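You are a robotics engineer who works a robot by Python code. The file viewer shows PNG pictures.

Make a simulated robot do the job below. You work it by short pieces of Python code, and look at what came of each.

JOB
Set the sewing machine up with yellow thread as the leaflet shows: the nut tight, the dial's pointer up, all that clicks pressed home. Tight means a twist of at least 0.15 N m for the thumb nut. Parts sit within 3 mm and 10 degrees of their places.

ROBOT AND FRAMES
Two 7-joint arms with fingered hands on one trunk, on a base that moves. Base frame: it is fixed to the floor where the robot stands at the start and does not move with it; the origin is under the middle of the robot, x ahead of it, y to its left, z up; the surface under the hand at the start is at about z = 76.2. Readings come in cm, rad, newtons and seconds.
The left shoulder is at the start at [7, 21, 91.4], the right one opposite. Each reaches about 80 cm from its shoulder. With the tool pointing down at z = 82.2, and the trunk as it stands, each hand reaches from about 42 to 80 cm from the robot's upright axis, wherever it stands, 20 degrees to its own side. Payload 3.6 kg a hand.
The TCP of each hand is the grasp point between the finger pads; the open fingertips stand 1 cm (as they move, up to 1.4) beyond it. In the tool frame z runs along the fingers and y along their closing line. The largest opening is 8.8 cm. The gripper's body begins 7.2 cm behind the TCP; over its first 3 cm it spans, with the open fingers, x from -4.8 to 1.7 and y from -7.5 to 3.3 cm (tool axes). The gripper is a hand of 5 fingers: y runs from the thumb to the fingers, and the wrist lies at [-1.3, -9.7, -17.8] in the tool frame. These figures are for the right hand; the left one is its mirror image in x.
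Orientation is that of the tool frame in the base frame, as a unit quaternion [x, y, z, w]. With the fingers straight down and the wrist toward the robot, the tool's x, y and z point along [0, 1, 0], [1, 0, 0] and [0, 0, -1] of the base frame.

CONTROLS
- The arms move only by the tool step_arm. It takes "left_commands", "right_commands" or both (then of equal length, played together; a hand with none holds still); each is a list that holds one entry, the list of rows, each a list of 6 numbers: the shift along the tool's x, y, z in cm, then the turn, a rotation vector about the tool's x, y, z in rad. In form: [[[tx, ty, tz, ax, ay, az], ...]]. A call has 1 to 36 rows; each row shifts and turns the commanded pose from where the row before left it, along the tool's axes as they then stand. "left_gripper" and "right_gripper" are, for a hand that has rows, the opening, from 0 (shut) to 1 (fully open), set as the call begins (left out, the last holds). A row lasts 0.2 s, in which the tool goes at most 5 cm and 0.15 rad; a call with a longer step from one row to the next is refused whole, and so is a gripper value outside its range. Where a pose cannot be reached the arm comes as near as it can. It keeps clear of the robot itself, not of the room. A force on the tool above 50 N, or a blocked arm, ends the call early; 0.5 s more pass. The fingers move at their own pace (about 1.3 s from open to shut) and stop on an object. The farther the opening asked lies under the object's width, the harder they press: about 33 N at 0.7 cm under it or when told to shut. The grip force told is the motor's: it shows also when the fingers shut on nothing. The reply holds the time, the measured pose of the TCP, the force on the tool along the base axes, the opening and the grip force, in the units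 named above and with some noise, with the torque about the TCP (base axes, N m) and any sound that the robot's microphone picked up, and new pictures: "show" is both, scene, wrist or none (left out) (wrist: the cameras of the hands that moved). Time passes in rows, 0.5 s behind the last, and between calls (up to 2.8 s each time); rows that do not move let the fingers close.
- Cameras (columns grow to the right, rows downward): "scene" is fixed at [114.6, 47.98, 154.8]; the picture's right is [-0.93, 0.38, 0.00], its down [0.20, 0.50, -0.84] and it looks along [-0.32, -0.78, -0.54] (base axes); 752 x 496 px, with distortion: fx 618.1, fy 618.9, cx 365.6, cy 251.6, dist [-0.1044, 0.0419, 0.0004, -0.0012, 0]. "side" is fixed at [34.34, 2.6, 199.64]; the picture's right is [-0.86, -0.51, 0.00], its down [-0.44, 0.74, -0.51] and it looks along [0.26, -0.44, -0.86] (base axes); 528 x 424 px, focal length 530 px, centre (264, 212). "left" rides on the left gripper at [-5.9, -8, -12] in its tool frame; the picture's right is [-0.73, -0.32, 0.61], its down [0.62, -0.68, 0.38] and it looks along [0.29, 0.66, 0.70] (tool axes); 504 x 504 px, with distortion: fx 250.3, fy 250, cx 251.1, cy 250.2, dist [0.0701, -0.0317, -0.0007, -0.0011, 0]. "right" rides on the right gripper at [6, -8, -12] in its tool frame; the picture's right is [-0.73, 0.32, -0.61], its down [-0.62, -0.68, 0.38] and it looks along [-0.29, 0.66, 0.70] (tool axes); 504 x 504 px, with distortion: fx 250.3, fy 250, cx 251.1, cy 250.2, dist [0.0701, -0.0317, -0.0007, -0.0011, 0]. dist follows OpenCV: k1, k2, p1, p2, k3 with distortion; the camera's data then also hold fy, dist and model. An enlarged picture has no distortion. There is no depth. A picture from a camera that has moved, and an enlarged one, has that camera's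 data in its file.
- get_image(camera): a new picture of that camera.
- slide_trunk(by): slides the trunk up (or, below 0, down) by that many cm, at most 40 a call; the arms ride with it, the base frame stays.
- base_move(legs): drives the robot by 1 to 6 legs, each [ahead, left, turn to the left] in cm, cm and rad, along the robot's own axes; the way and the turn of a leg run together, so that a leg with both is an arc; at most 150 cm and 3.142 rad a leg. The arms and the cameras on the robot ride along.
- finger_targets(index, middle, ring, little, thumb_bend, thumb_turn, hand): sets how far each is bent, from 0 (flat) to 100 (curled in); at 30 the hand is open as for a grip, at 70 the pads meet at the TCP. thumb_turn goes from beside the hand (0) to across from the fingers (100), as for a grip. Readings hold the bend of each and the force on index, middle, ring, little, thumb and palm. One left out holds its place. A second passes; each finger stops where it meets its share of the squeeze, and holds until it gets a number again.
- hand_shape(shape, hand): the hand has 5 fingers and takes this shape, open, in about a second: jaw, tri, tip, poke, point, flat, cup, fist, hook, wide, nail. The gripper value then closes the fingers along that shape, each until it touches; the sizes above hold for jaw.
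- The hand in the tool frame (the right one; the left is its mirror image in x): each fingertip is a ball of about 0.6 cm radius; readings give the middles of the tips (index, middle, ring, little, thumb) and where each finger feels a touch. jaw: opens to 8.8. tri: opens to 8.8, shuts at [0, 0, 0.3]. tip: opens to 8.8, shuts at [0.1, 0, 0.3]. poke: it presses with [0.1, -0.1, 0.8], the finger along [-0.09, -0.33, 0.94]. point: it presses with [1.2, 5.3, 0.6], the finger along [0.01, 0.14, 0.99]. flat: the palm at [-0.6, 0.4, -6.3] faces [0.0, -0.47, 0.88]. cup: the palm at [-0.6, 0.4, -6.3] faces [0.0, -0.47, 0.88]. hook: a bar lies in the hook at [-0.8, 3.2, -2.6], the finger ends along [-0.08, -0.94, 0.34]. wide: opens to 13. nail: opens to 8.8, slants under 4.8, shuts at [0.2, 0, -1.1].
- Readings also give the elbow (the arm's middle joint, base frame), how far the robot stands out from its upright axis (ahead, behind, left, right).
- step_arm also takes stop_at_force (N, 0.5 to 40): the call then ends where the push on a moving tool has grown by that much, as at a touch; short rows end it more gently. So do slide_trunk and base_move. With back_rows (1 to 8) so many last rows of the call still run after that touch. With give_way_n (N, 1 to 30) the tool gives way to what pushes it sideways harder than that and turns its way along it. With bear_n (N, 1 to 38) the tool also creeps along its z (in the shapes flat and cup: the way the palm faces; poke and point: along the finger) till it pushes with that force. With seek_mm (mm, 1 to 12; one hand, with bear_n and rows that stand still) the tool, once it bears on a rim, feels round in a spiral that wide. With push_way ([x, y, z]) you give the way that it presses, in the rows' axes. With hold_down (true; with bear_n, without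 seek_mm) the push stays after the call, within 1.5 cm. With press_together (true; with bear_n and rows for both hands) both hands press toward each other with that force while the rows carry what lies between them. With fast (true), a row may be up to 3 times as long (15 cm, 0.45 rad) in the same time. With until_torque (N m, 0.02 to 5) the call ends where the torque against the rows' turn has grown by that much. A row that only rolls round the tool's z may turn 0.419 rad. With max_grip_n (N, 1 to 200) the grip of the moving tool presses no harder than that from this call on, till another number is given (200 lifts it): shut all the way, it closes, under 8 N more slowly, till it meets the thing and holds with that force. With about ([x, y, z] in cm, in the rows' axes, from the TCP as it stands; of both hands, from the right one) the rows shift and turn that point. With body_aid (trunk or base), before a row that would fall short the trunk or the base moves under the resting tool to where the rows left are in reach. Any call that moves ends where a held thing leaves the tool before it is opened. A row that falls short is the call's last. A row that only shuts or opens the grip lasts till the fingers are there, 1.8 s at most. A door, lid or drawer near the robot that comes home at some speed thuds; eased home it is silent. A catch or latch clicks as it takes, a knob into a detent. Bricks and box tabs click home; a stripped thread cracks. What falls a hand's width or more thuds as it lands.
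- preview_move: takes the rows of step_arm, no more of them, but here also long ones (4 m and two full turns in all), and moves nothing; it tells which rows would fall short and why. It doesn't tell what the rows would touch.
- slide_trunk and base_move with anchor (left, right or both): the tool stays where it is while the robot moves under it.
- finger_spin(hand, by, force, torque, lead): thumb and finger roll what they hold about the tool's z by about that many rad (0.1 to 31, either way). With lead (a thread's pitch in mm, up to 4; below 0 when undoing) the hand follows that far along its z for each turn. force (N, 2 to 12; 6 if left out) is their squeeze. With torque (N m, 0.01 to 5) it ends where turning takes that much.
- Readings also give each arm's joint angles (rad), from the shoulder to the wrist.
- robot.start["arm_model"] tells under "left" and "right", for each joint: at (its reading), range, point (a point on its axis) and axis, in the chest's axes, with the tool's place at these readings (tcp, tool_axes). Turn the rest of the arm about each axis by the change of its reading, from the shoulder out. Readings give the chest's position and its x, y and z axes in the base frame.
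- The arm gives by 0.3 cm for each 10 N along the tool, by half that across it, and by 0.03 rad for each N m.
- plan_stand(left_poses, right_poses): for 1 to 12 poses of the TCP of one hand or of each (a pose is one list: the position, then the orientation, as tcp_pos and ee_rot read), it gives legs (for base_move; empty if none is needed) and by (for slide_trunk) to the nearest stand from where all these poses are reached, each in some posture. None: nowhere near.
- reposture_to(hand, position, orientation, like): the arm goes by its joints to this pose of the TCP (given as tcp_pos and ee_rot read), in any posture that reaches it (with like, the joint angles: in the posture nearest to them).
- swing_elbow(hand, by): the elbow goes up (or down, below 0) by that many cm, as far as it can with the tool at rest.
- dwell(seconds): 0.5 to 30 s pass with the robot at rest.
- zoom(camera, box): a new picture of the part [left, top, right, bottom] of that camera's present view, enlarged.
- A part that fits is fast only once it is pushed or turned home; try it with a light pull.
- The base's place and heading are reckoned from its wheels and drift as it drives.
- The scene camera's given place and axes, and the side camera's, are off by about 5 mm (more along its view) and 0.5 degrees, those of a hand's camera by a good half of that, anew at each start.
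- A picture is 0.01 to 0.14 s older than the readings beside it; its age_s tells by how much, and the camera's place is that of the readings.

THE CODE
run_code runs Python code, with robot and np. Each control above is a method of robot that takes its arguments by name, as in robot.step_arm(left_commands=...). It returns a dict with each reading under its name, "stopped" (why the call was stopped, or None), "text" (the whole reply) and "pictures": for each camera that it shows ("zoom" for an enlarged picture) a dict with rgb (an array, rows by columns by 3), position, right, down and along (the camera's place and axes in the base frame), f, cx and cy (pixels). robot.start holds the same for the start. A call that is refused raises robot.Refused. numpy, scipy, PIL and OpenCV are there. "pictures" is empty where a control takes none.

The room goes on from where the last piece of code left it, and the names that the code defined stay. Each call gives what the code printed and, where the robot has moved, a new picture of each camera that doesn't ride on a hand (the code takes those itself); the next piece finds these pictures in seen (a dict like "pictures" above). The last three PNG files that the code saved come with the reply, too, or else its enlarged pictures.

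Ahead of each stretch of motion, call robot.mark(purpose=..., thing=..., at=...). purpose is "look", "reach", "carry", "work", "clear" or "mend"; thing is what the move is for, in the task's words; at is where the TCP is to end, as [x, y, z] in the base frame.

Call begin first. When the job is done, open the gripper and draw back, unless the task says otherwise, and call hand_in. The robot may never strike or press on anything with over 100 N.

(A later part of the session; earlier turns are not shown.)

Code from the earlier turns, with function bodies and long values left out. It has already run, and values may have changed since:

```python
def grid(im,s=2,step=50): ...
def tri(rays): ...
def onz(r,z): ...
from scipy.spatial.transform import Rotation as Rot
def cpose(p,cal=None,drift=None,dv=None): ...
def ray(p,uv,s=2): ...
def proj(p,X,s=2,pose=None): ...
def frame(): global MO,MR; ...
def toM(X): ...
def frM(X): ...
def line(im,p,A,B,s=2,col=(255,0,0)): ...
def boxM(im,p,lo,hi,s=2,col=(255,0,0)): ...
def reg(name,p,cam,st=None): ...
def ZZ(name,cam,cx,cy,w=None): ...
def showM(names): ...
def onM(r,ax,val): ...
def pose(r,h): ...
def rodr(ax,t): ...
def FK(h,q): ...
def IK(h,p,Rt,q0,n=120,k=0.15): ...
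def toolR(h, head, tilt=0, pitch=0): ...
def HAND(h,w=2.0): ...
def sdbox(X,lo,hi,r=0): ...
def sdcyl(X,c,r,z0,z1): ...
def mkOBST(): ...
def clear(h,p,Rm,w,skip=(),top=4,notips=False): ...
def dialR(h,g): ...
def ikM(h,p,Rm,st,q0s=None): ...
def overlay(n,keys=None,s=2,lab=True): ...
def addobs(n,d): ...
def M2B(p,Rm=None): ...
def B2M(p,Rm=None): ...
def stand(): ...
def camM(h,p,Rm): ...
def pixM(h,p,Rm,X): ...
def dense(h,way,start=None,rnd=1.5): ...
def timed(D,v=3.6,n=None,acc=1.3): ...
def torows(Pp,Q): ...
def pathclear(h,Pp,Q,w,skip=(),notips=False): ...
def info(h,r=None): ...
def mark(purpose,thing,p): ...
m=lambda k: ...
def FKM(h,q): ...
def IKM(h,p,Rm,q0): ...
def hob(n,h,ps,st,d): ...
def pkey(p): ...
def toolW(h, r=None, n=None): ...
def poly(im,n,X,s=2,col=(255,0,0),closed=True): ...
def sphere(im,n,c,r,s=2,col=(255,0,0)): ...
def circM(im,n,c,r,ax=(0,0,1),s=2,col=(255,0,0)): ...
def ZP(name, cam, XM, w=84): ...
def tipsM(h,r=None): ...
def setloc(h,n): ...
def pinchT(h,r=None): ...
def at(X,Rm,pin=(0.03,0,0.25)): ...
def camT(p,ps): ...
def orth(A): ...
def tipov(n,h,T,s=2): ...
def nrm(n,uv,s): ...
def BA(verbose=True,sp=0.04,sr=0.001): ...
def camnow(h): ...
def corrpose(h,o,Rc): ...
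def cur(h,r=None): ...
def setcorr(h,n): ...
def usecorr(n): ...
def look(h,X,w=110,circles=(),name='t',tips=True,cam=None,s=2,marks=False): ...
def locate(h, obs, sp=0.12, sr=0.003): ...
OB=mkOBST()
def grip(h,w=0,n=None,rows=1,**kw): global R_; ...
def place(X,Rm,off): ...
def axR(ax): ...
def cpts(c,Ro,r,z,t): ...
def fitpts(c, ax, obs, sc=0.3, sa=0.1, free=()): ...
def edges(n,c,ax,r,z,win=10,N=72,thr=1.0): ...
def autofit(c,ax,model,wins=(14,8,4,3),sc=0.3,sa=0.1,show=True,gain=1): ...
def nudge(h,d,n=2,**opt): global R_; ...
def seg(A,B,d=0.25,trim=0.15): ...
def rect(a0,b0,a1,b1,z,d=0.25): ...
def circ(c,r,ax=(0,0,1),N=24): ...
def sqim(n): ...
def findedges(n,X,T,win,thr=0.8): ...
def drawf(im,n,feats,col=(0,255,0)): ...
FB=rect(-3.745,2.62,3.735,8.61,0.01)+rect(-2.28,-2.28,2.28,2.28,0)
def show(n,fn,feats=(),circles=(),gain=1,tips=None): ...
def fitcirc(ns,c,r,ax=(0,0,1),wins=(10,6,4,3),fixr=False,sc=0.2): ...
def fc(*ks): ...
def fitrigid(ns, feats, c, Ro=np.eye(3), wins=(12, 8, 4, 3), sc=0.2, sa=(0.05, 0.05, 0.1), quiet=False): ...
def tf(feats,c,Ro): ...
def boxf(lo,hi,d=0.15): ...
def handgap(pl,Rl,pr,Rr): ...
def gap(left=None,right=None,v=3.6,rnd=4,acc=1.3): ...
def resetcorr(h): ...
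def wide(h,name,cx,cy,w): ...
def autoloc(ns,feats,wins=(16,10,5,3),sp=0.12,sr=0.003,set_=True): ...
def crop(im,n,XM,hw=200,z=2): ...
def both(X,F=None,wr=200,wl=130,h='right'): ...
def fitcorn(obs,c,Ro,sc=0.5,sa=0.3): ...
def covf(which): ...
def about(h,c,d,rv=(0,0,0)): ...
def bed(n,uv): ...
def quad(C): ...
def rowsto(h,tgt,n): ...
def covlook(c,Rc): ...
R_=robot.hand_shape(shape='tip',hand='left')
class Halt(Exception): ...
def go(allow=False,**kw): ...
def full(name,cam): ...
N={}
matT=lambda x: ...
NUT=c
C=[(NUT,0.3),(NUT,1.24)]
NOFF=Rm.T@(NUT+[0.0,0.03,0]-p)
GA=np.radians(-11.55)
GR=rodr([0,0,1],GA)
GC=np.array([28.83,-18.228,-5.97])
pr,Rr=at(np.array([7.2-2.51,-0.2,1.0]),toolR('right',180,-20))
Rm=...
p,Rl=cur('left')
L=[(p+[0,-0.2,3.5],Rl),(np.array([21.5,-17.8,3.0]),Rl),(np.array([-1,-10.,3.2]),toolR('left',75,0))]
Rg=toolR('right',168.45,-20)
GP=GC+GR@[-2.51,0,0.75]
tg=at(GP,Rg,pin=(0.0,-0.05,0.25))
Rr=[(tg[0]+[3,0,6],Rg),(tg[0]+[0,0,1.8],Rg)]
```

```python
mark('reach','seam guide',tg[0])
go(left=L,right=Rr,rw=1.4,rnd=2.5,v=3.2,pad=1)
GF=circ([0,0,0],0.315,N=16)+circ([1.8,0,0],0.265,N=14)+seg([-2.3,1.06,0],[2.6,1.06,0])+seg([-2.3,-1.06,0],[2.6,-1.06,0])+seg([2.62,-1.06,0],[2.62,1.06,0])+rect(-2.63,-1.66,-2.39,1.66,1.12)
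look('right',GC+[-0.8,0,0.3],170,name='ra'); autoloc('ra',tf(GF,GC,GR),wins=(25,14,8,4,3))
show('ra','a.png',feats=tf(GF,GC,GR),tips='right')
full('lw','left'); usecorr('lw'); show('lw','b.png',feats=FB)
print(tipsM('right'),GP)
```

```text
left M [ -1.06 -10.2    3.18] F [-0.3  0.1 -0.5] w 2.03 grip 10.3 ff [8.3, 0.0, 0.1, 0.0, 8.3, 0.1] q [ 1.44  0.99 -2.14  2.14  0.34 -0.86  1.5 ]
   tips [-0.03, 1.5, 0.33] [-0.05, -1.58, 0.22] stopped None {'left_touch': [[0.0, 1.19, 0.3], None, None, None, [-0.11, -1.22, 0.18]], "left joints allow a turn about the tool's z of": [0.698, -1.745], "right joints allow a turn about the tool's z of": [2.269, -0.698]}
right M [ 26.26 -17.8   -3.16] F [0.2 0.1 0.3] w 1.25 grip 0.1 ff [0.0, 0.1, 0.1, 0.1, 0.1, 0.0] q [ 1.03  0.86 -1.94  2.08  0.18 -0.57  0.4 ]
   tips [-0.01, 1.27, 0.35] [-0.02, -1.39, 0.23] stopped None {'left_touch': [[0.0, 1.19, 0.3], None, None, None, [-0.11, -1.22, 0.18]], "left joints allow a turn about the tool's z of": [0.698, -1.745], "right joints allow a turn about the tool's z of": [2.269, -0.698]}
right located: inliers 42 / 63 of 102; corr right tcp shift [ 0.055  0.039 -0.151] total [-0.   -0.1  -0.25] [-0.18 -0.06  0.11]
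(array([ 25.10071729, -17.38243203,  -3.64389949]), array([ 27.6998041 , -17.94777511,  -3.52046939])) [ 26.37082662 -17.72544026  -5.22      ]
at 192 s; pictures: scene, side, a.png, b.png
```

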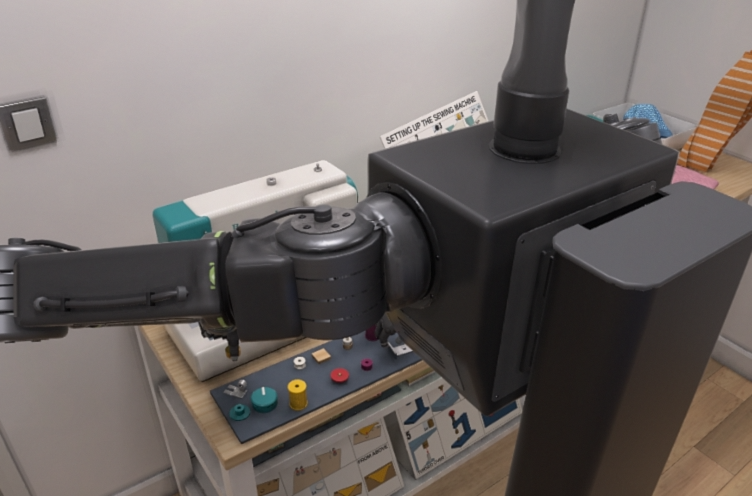

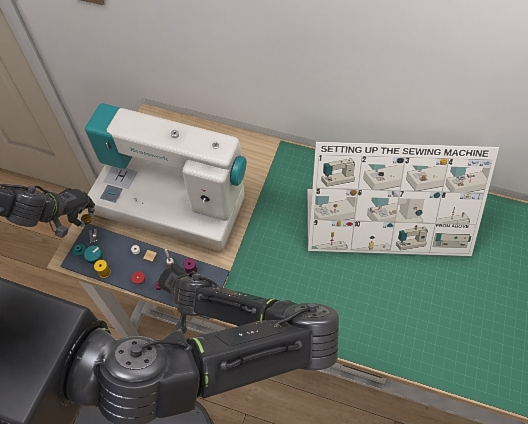

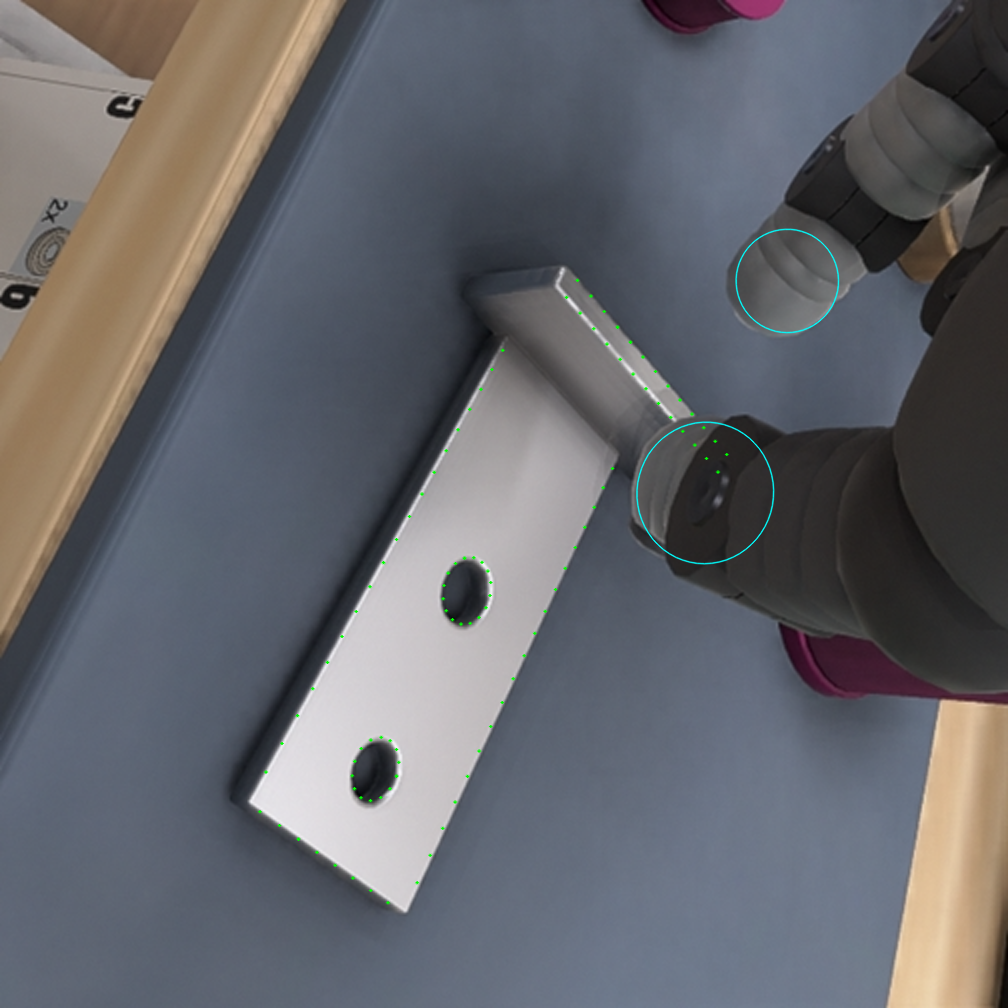

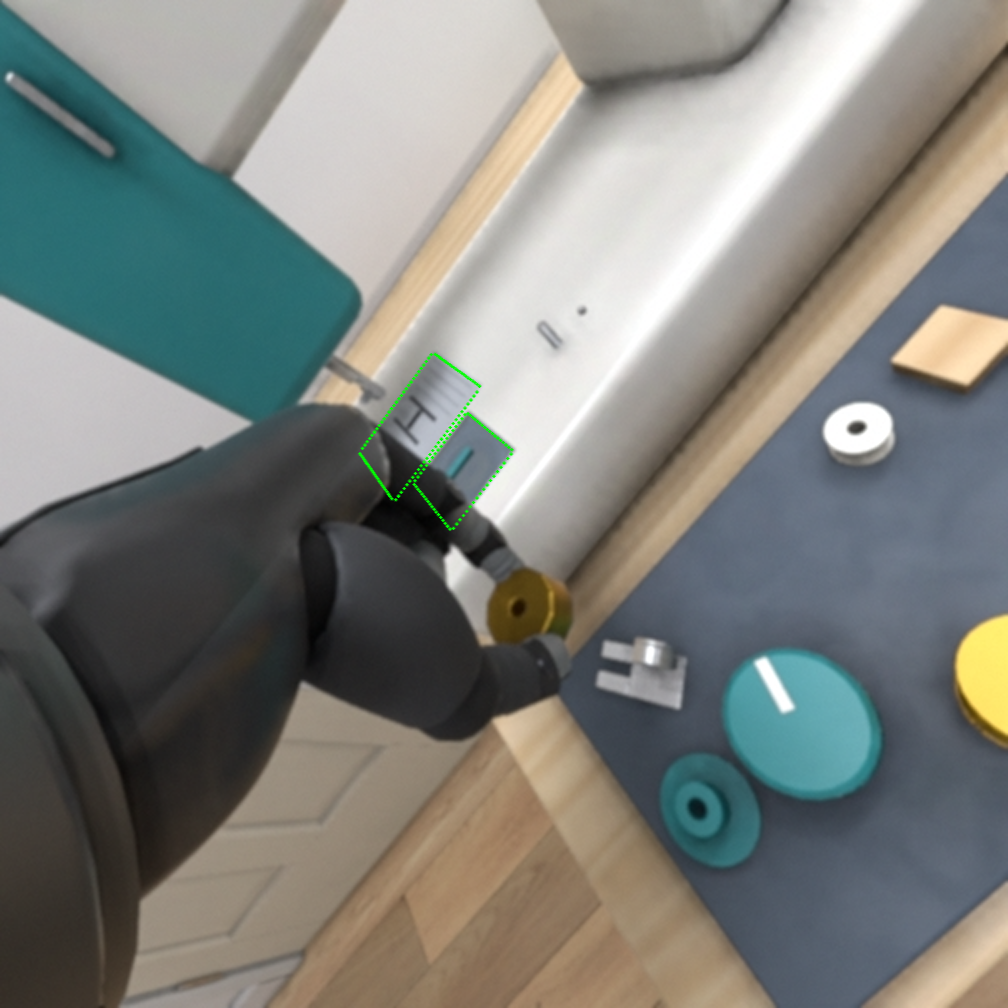

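```python
tg=at(GP+[0,0,0.03],Rg,pin=(0.0,-0.06,0.27))
go(right=[tg],v=1.0,acc=0.7,pad=1,opt=dict(stop_at_force=3))
look('right',GC+[-0.8,0,0.3],170,name='ra'); autoloc('ra',tf(GF,GC,GR),wins=(25,14,8,4,3))
show('ra','a.png',feats=tf(GF,GC,GR),tips='right')
ZP('scA','scene',GP,60); show('scA','b.png',feats=tf(GF,GC,GR),tips='right')
ti,tt=tipsM('right'); print(GR.T@(ti-GC),GR.T@(tt-GC))
```

```text
right M [ 26.39 -17.89  -4.88] F [-0.2  0.4  0.1] w 1.25 grip 0.1 ff [0.0, 0.1, 0.0, 0.0, 0.0, 0.1] q [ 0.97  0.85 -1.92  2.04  0.12 -0.55  0.42]
   tips [-0.01, 1.27, 0.35] [-0.02, -1.39, 0.23] stopped None {'left_touch': [[-0.06, 1.13, 0.24], None, None, None, [-0.09, -1.17, 0.18]], "right joints allow a turn about the tool's z of": [2.443, -0.698]}
right located: inliers 49 / 57 of 102; corr right tcp shift [-0.034  0.116  0.051] total [-0.04  0.01 -0.2 ] [-0.1   0.04  0.  ]
[-3.78147791  0.08419419  0.82323768] [-1.12116615  0.04331817  0.92892802]
at 193 s; pictures: scene, side, a.png, b.png
```

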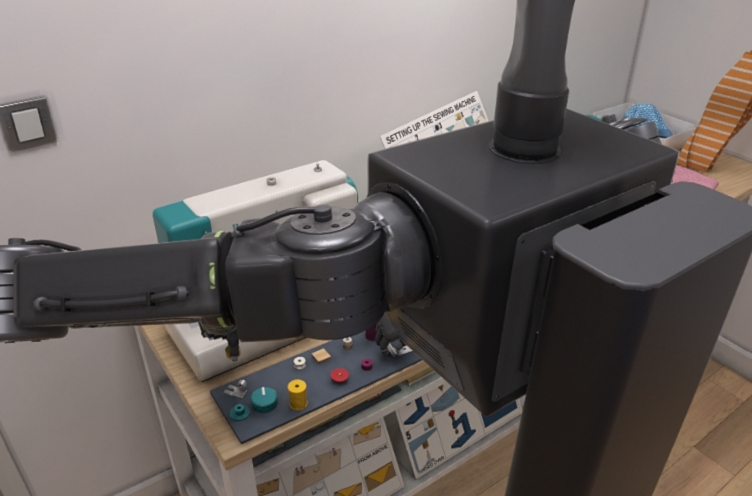

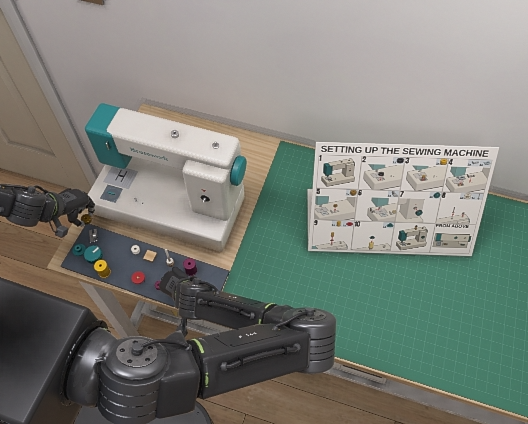

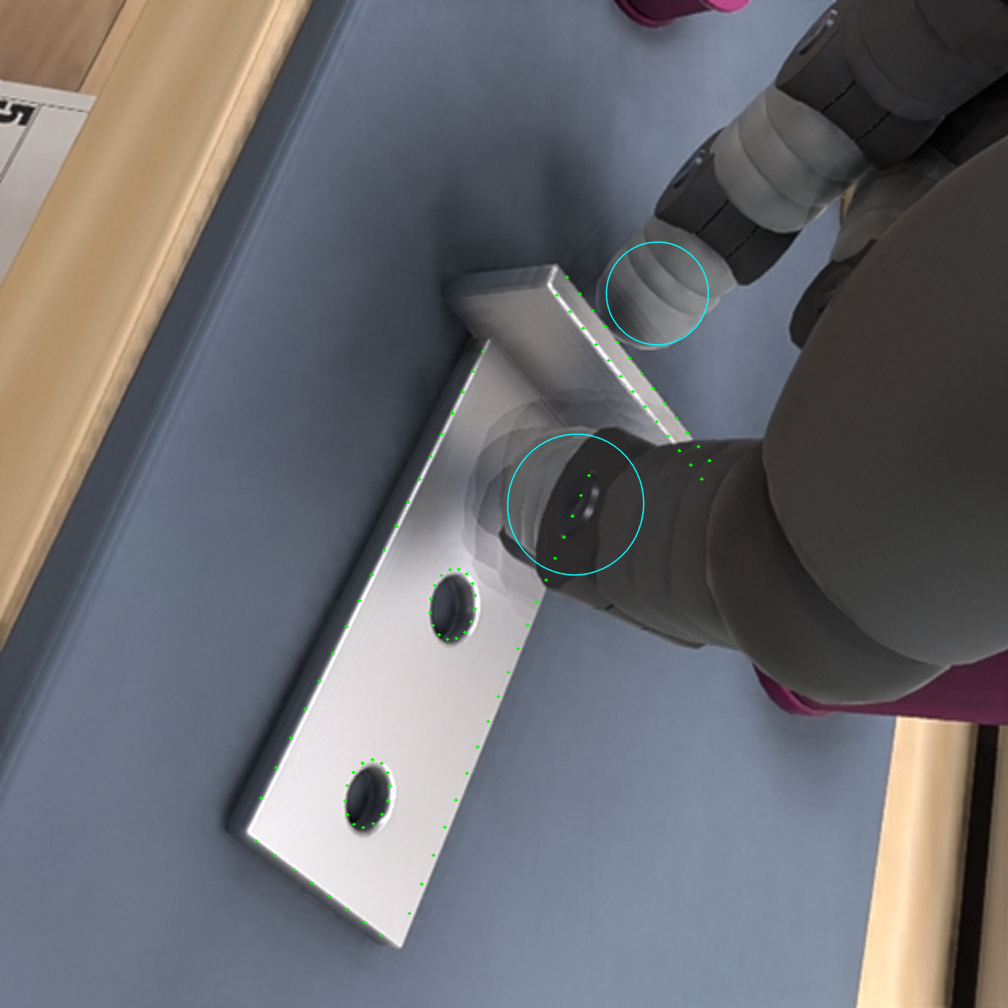

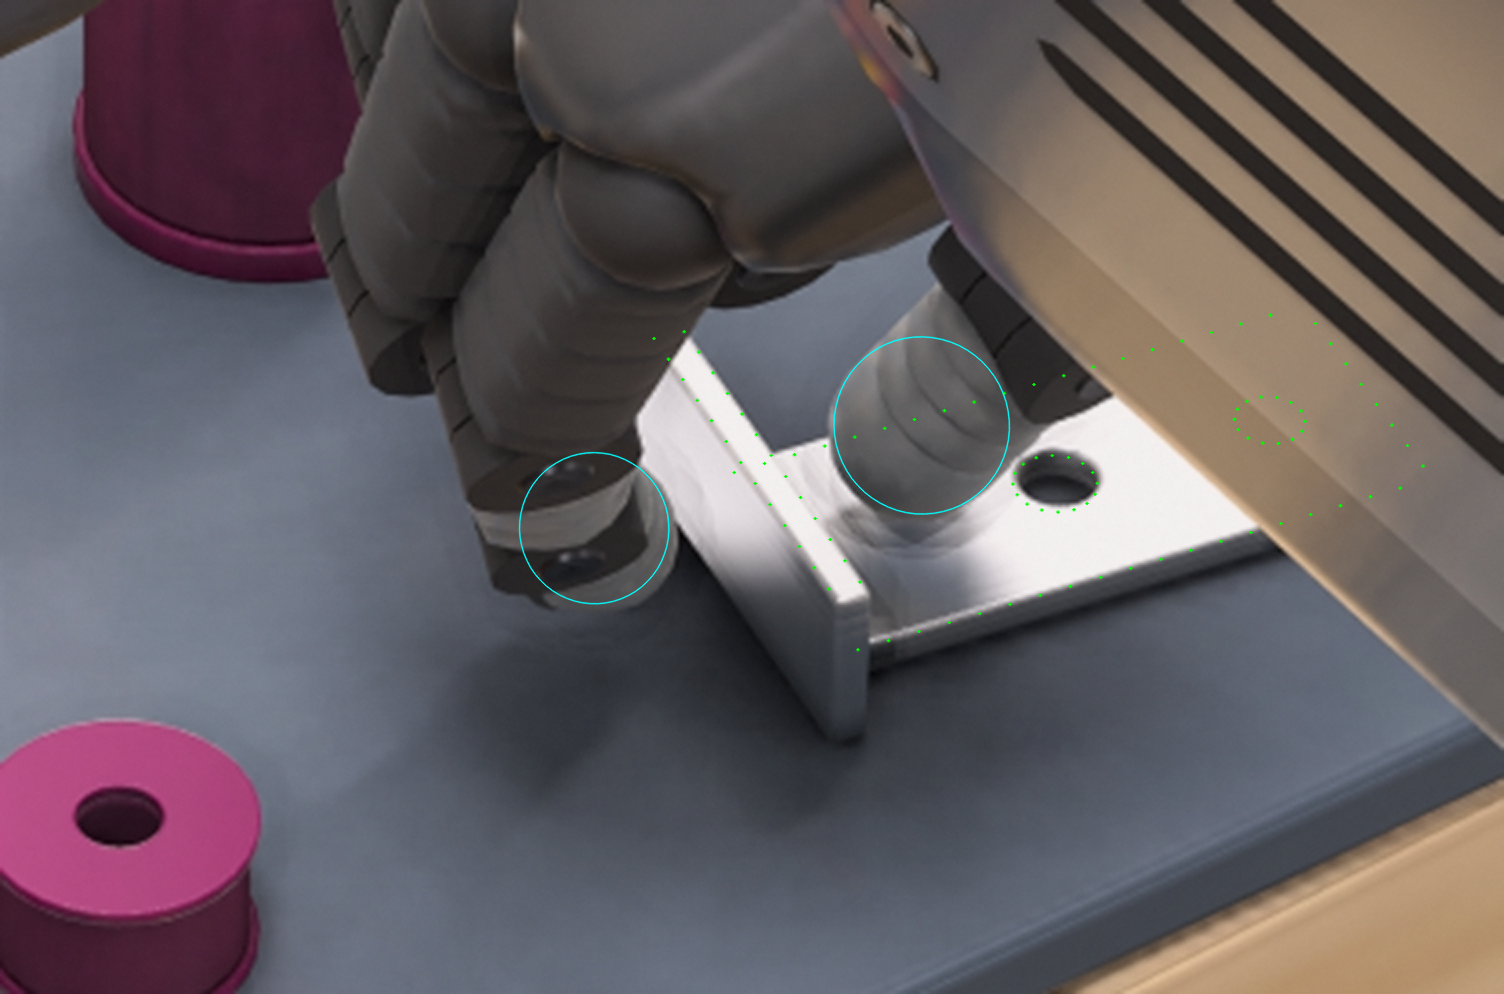

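```python
nudge('right',GR@[-0.05,-0.03,-0.17],n=1)
grip('right',0,n=11,rows=1)
look('right',GC+[-0.8,0,0.3],170,name='ra'); ZP('scA','scene',GP,60)
c,Ro=fitrigid(['ra'],GF,GC,GR,sc=0.1)
show('ra','a.png',feats=tf(GF,c,Ro),tips='right'); show('scA','b.png',feats=tf(GF,GC,GR),tips='right')
ti,tt=tipsM('right'); print(GR.T@(ti-GC),GR.T@(tt-GC))
```

```text
right M [ 26.13 -17.81  -4.91] F [-0.4 -0.2  3.7] w 1.26 grip 0.1 ff [0.0, 0.0, 0.0, 0.0, 3.2, 0.0] q [ 0.97  0.85 -1.92  2.03  0.12 -0.55  0.42]
   tips [-0.01, 1.27, 0.35] [-0.02, -1.39, 0.23] stopped None {'left_touch': [[0.04, 1.09, 0.31], None, None, None, [-0.14, -1.18, 0.24]], 'right_touch': [None, None, None, None, [0.31, -1.67, 1.0]], "right joints allow a turn about the tool's z of": [2.443, -0.698]}
right M [ 26.09 -17.76  -4.97] F [-0.9  0.9  2.6] w 0.0 grip 11.2 ff [6.9, 0.1, 0.0, 0.0, 8.2, 0.0] q [ 0.97  0.85 -1.92  2.03  0.12 -0.55  0.42]
   tips [0.07, 0.36, 0.36] [-0.25, -0.7, 0.21] stopped None {'left_mean force': [0.17, -0.11, -0.45], 'left_touch': [[-0.02, 1.0, 0.29], None, None, None, [-0.02, -1.23, 0.17]], 'right_mean force': [-0.22, 0.49, 3.52], 'right_touch': [[0.1, 0.12, 0.47], None, None, None, [-0.07, -0.48, 0.5]], "right joints allow a turn about the tool's z of": [2.443, -0.698]}
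centre [ 28.689 -18.008  -6.101] rot deg [  2.17  -3.56 -13.56] inl 54 / 64
[-3.14005454 -0.02973805  0.6428783 ] [-2.07858933  0.21577189  0.89090349]
at 194 s; pictures: scene, side, a.png, b.png
```

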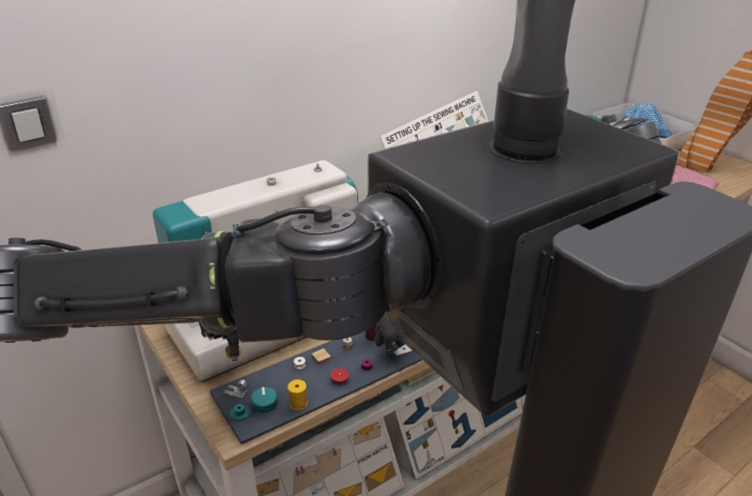

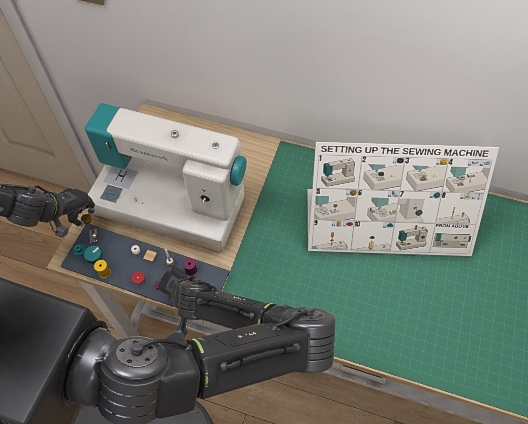

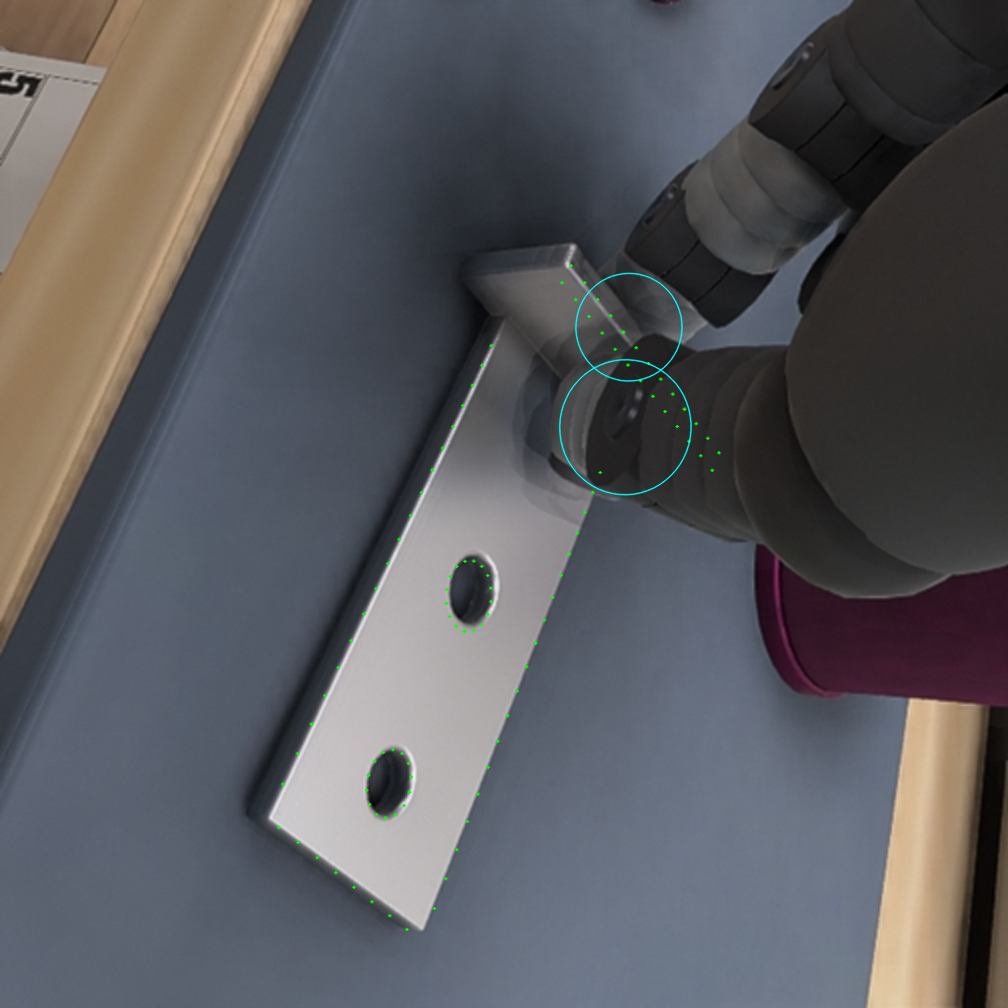

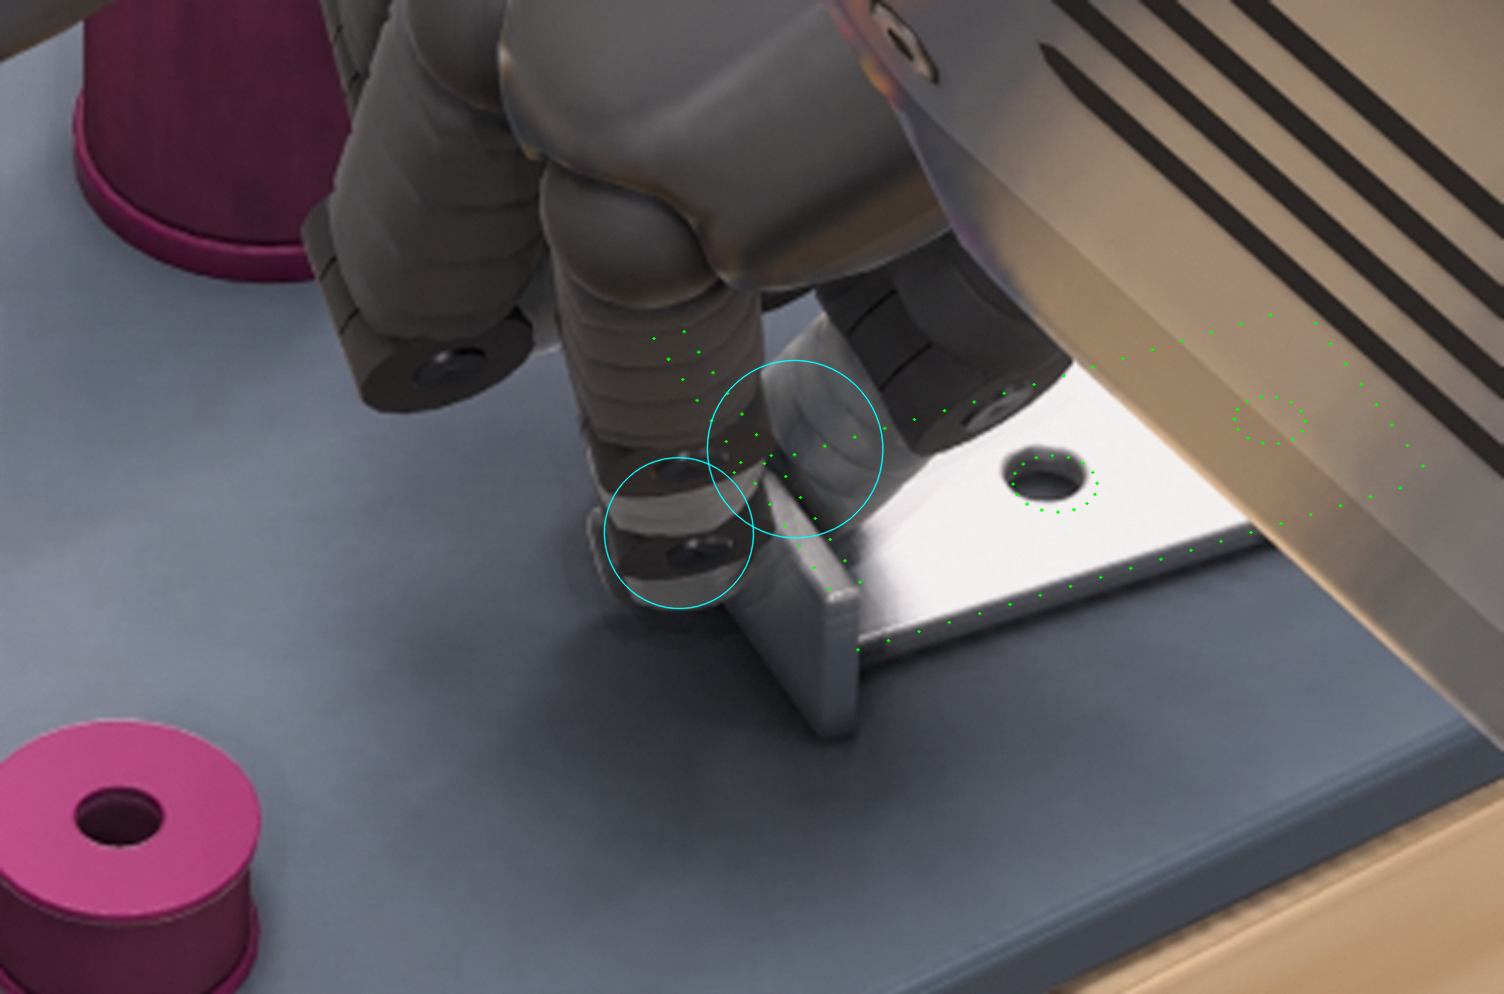

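```python
p,Rm=cur('right'); GOFF=Rm.T@(np.array([28.74,-18.17,-5.97])-p); GRT=Rm.T@GR
mark('carry','seam guide',[4.7,-0.3,1.2])
go(right=[(p+[0,0,4.0],Rm)],v=1.6,acc=0.6,pad=1)
p,Rm=cur('right'); c=p+Rm@GOFF
look('right',c+[-0.8,0,0.3],170,name='ra'); ZP('scA','scene',c+[-1.5,0,0],70)
show('ra','a.png',feats=tf(GF,c,Rm@GRT),tips='right'); show('scA','b.png',feats=tf(GF,c,Rm@GRT),tips='right')
```

```text
right M [ 26.32 -17.66  -1.16] F [ 0.7 -0.4 -0.5] w 0.0 grip 4.6 ff [7.6, 0.0, 0.0, 0.0, 7.8, 0.0] q [ 1.06  0.89 -1.93  2.15  0.22 -0.61  0.38]
   tips [0.13, 0.18, 0.39] [-0.26, -0.87, 0.31] stopped None {'left_touch': [[-0.08, 1.13, 0.28], None, None, None, [-0.05, -1.18, 0.22]], 'right_touch': [[0.03, -0.07, 0.36], None, None, None, [-0.08, -0.49, 0.31]], "right joints allow a turn about the tool's z of": [2.269, -0.698]}
at 196 s; pictures: scene, side, a.png, b.png
```

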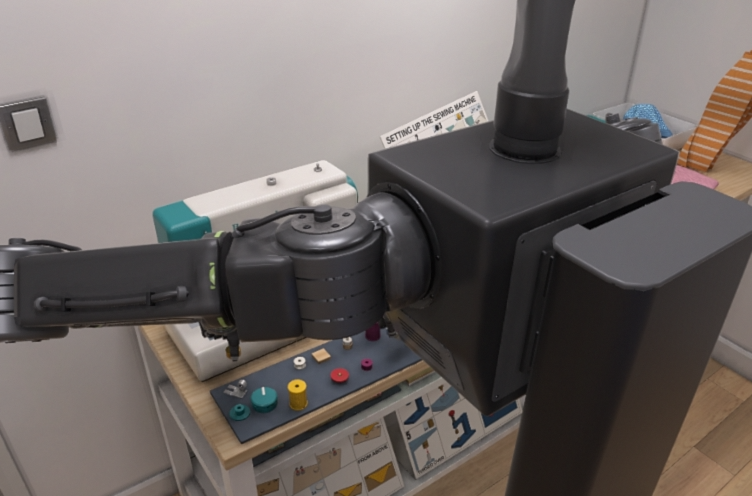

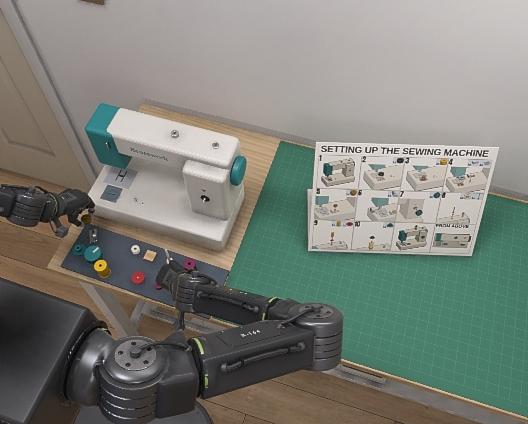

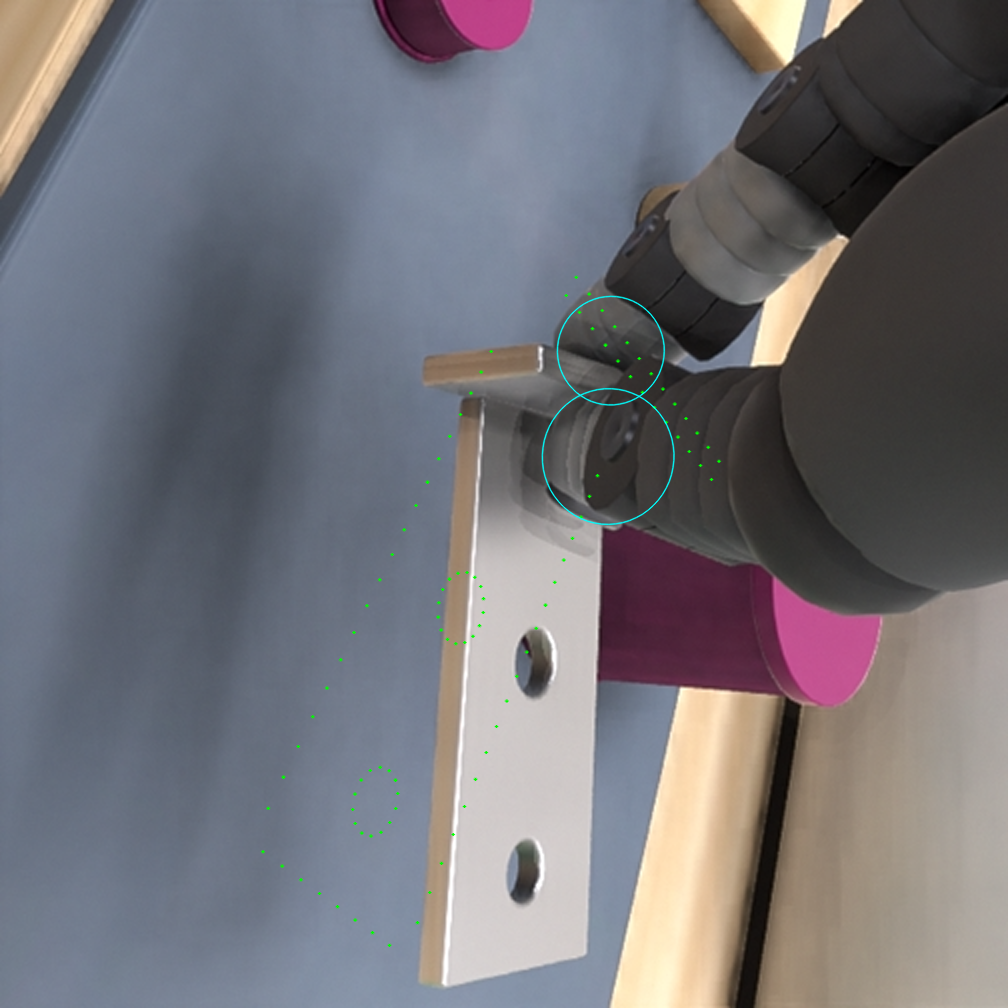

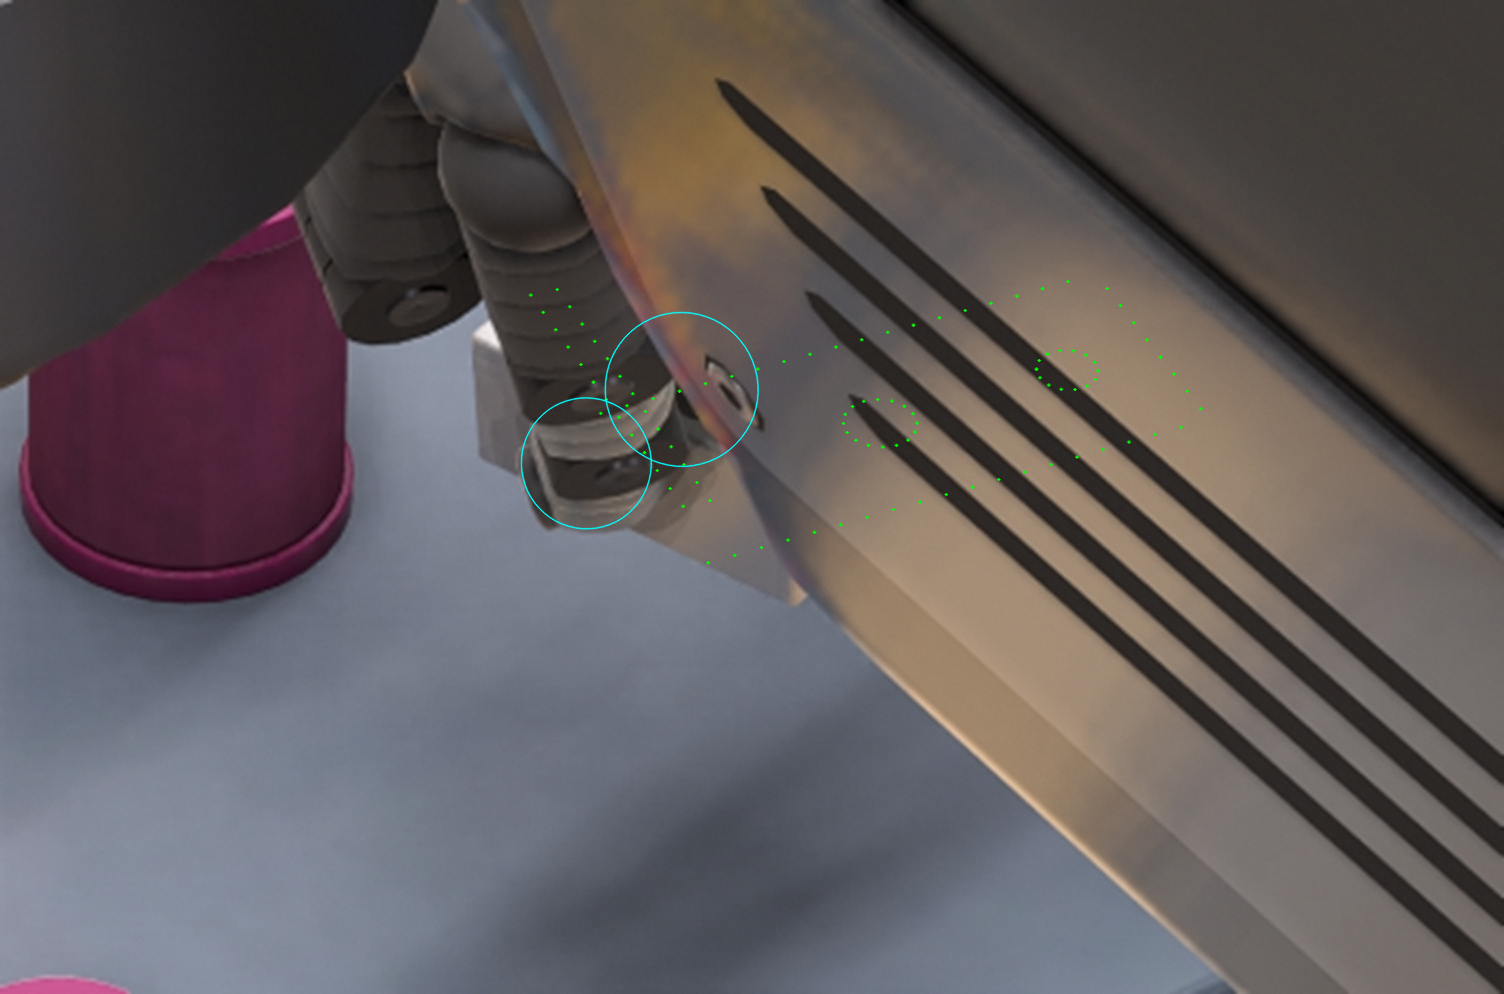

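```python
obs=[('ra',(2.62,-1.06,0),(446,986)),('ra',(2.62,1.06,0),(586,953)),('ra',(0,0,0),(535,662)),('ra',(1.8,0,0),(525,872)),('ra',(-2.63,-1.67,1.12),(546,346)),('ra',(-2.39,-1.67,1.12),(541,373)),('ra',(-2.63,-1.67,-0.25),(424,357)),('ra',(-2.39,-1.67,-0.25),(423,385)),('ra',(2.62,-1.06,-0.25),(420,981))]
c2,R2_=fitcorn(obs,c,rodr([0,0,1],np.radians(10)))
GF2=GF+seg([-2.3,-1.06,-0.25],[2.6,-1.06,-0.25])+seg([-2.63,-1.67,-0.25],[-2.63,-1.67,1.12],0.15)+seg([-2.39,-1.67,-0.25],[-2.39,-1.67,1.12],0.15)
c2,R2_=fitrigid(['ra'],GF2,c2,R2_,wins=(6,4,3),sc=0.1)
ti,tt=tipsM('right'); print('tips in guide frame',R2_.T@(ti-c2),R2_.T@(tt-c2))
print('euler',Rot.from_matrix(R2_).as_euler('ZYX',degrees=True))
look('right',c+[-0.8,0,0.3],170,name='rb'); c3,R3=fitrigid(['rb'],GF2,c2,R2_,wins=(10,6,4,3),sc=0.1); print(Rot.from_matrix(R3).as_euler('ZYX',degrees=True))
show('rb','a.png',feats=tf(GF2,c3,R3),tips='right')
p,Rm=cur('right'); GOFF=Rm.T@(c3-p); GRT=Rm.T@R3
Rp=GRT.T; pp,_=place([7.2,-0.2,0.25],Rp,GOFF); q,err,mg,_=IKM('right',pp,Rp,np.array(R_['right_joint angles'])); print(Rp.round(2),pp,q.round(2),err,mg,clear('right',pp,Rp,1.0,notips=True))
```

```text
centre [ 29.094 -16.965  -2.06 ] rot [-2.7 -3.2 15.7] res [-1.2  1.2 -1.   1.8  0.  -3.  -0.6 -4.1 -3.   0.2  0.6 -0.4  2.2  2.
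  1.1 -0.8  1.9  2.7]
centre [ 29.116 -16.991  -2.05 ] rot deg [-1.17 -4.19 14.32] inl 91 / 107
tips in guide frame [-2.98643908  0.11817085  0.69839868] [-1.88259565 -0.04576844  0.82351297]
euler [14.38994444 -3.99650404 -1.67773942]
centre [ 29.118 -16.968  -2.066] rot deg [-0.99 -4.6  13.78] inl 93 / 110
[13.84680344 -4.44056262 -1.53921865]
[[-0.43 -0.9   0.07]
 [-0.84  0.43  0.34]
 [-0.34  0.09 -0.94]] [ 4.4004999  -0.23289461  1.38053518] [ 0.9   0.08 -1.39  1.28  0.48 -0.77  0.12] 3.7036425140024905e-14 0.47739817405085216 [(1.09, 'stud', 'tprox'), (1.44, 'head', 'lprox'), (1.64, 'bed', 'tprox'), (1.77, 'rib', 'imid')]
at 196 s; pictures: a.png
```

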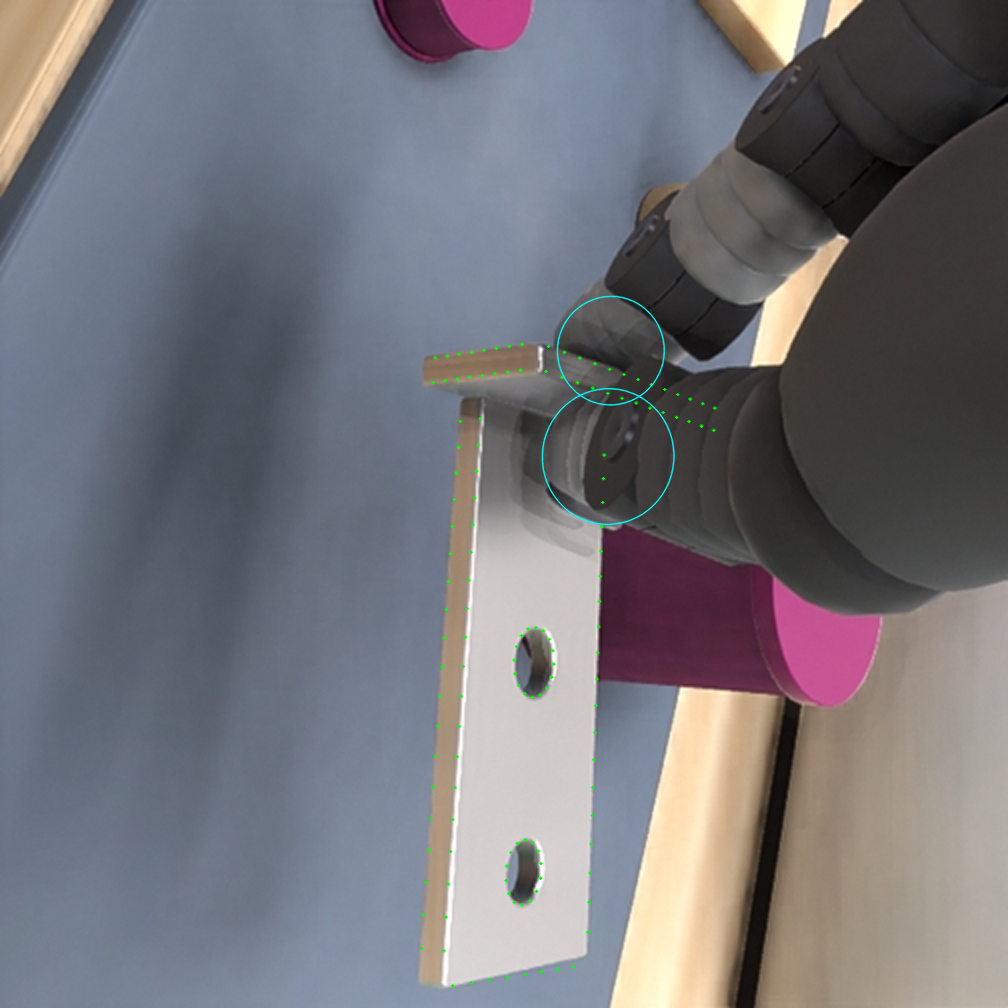

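```python
OB.pop('fence',None)
p,Rm=cur('right'); tg=place([7.2,-0.2,2.45],Rp,GOFF)
way=[(np.array([25.5,-17.2,4.8]),Rm),(tg[0]+[5,-3,1.8],Rp),tg]
print(gap(None,way,rnd=3)); go(right=way,rnd=3,dry=True)
go(right=way,rnd=3,v=2.6,acc=0.7,pad=1)
STUD=np.array([7.21,-0.19,1.52]); DOW=np.array([9.01,-0.2,0.27])
p,Rm=cur('right'); c=p+Rm@GOFF
look('right',[7,0,1.2],170,name='ra'); wide('right','rw',252,220,330); look('right',[6.5,0,1.2],90,name='la',cam='left'); wide('left','lw',252,200,200)
show('ra','a.png',feats=tf(GF2,c,Rm@GRT),circles=[(STUD,.25),(DOW,.2)]); show('rw','b.png',feats=FB); show('la','c.png',feats=FB+tf(GF2,c,Rm@GRT),circles=[(STUD,.25),(DOW,.2)])
```

```text
(3.9, 'iprox', 'palm1', 11)
right 12 rows [(1.64, 'head', 'lprox', 66), (1.86, 'stud', 'tdist', 64), (2.33, 'pin', 'tdist', 27)]
every row is in reach
right fingertips at the last pose, as now bent (base frame): [[102.7, -41.3, 86.4], [102.1, -40.2, 91.4], [101.5, -41.2, 92.4], [101.3, -41.9, 93.1], [101.7, -41.5, 86.5]]
right M [ 4.36 -0.3   3.55] F [ 0.2  0.8 -0.7] w 0.0 grip 4.7 ff [6.9, 0.0, 0.0, 0.0, 7.1, 0.0] q [ 1.2   0.1  -1.74  1.36  0.58 -0.71  0.47]
   tips [0.13, 0.18, 0.39] [0.11, -0.95, 0.29] stopped None {'left_touch': [[-0.02, 1.1, 0.27], None, None, None, [-0.09, -1.15, 0.21]], 'right_touch': [[0.11, -0.23, 0.27], None, None, None, [0.0, -0.52, 0.22]], "right joints allow a turn about the tool's z of": [1.047, -0.349]}
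at 201 s; pictures: scene, side, a.png, b.png, c.png
```

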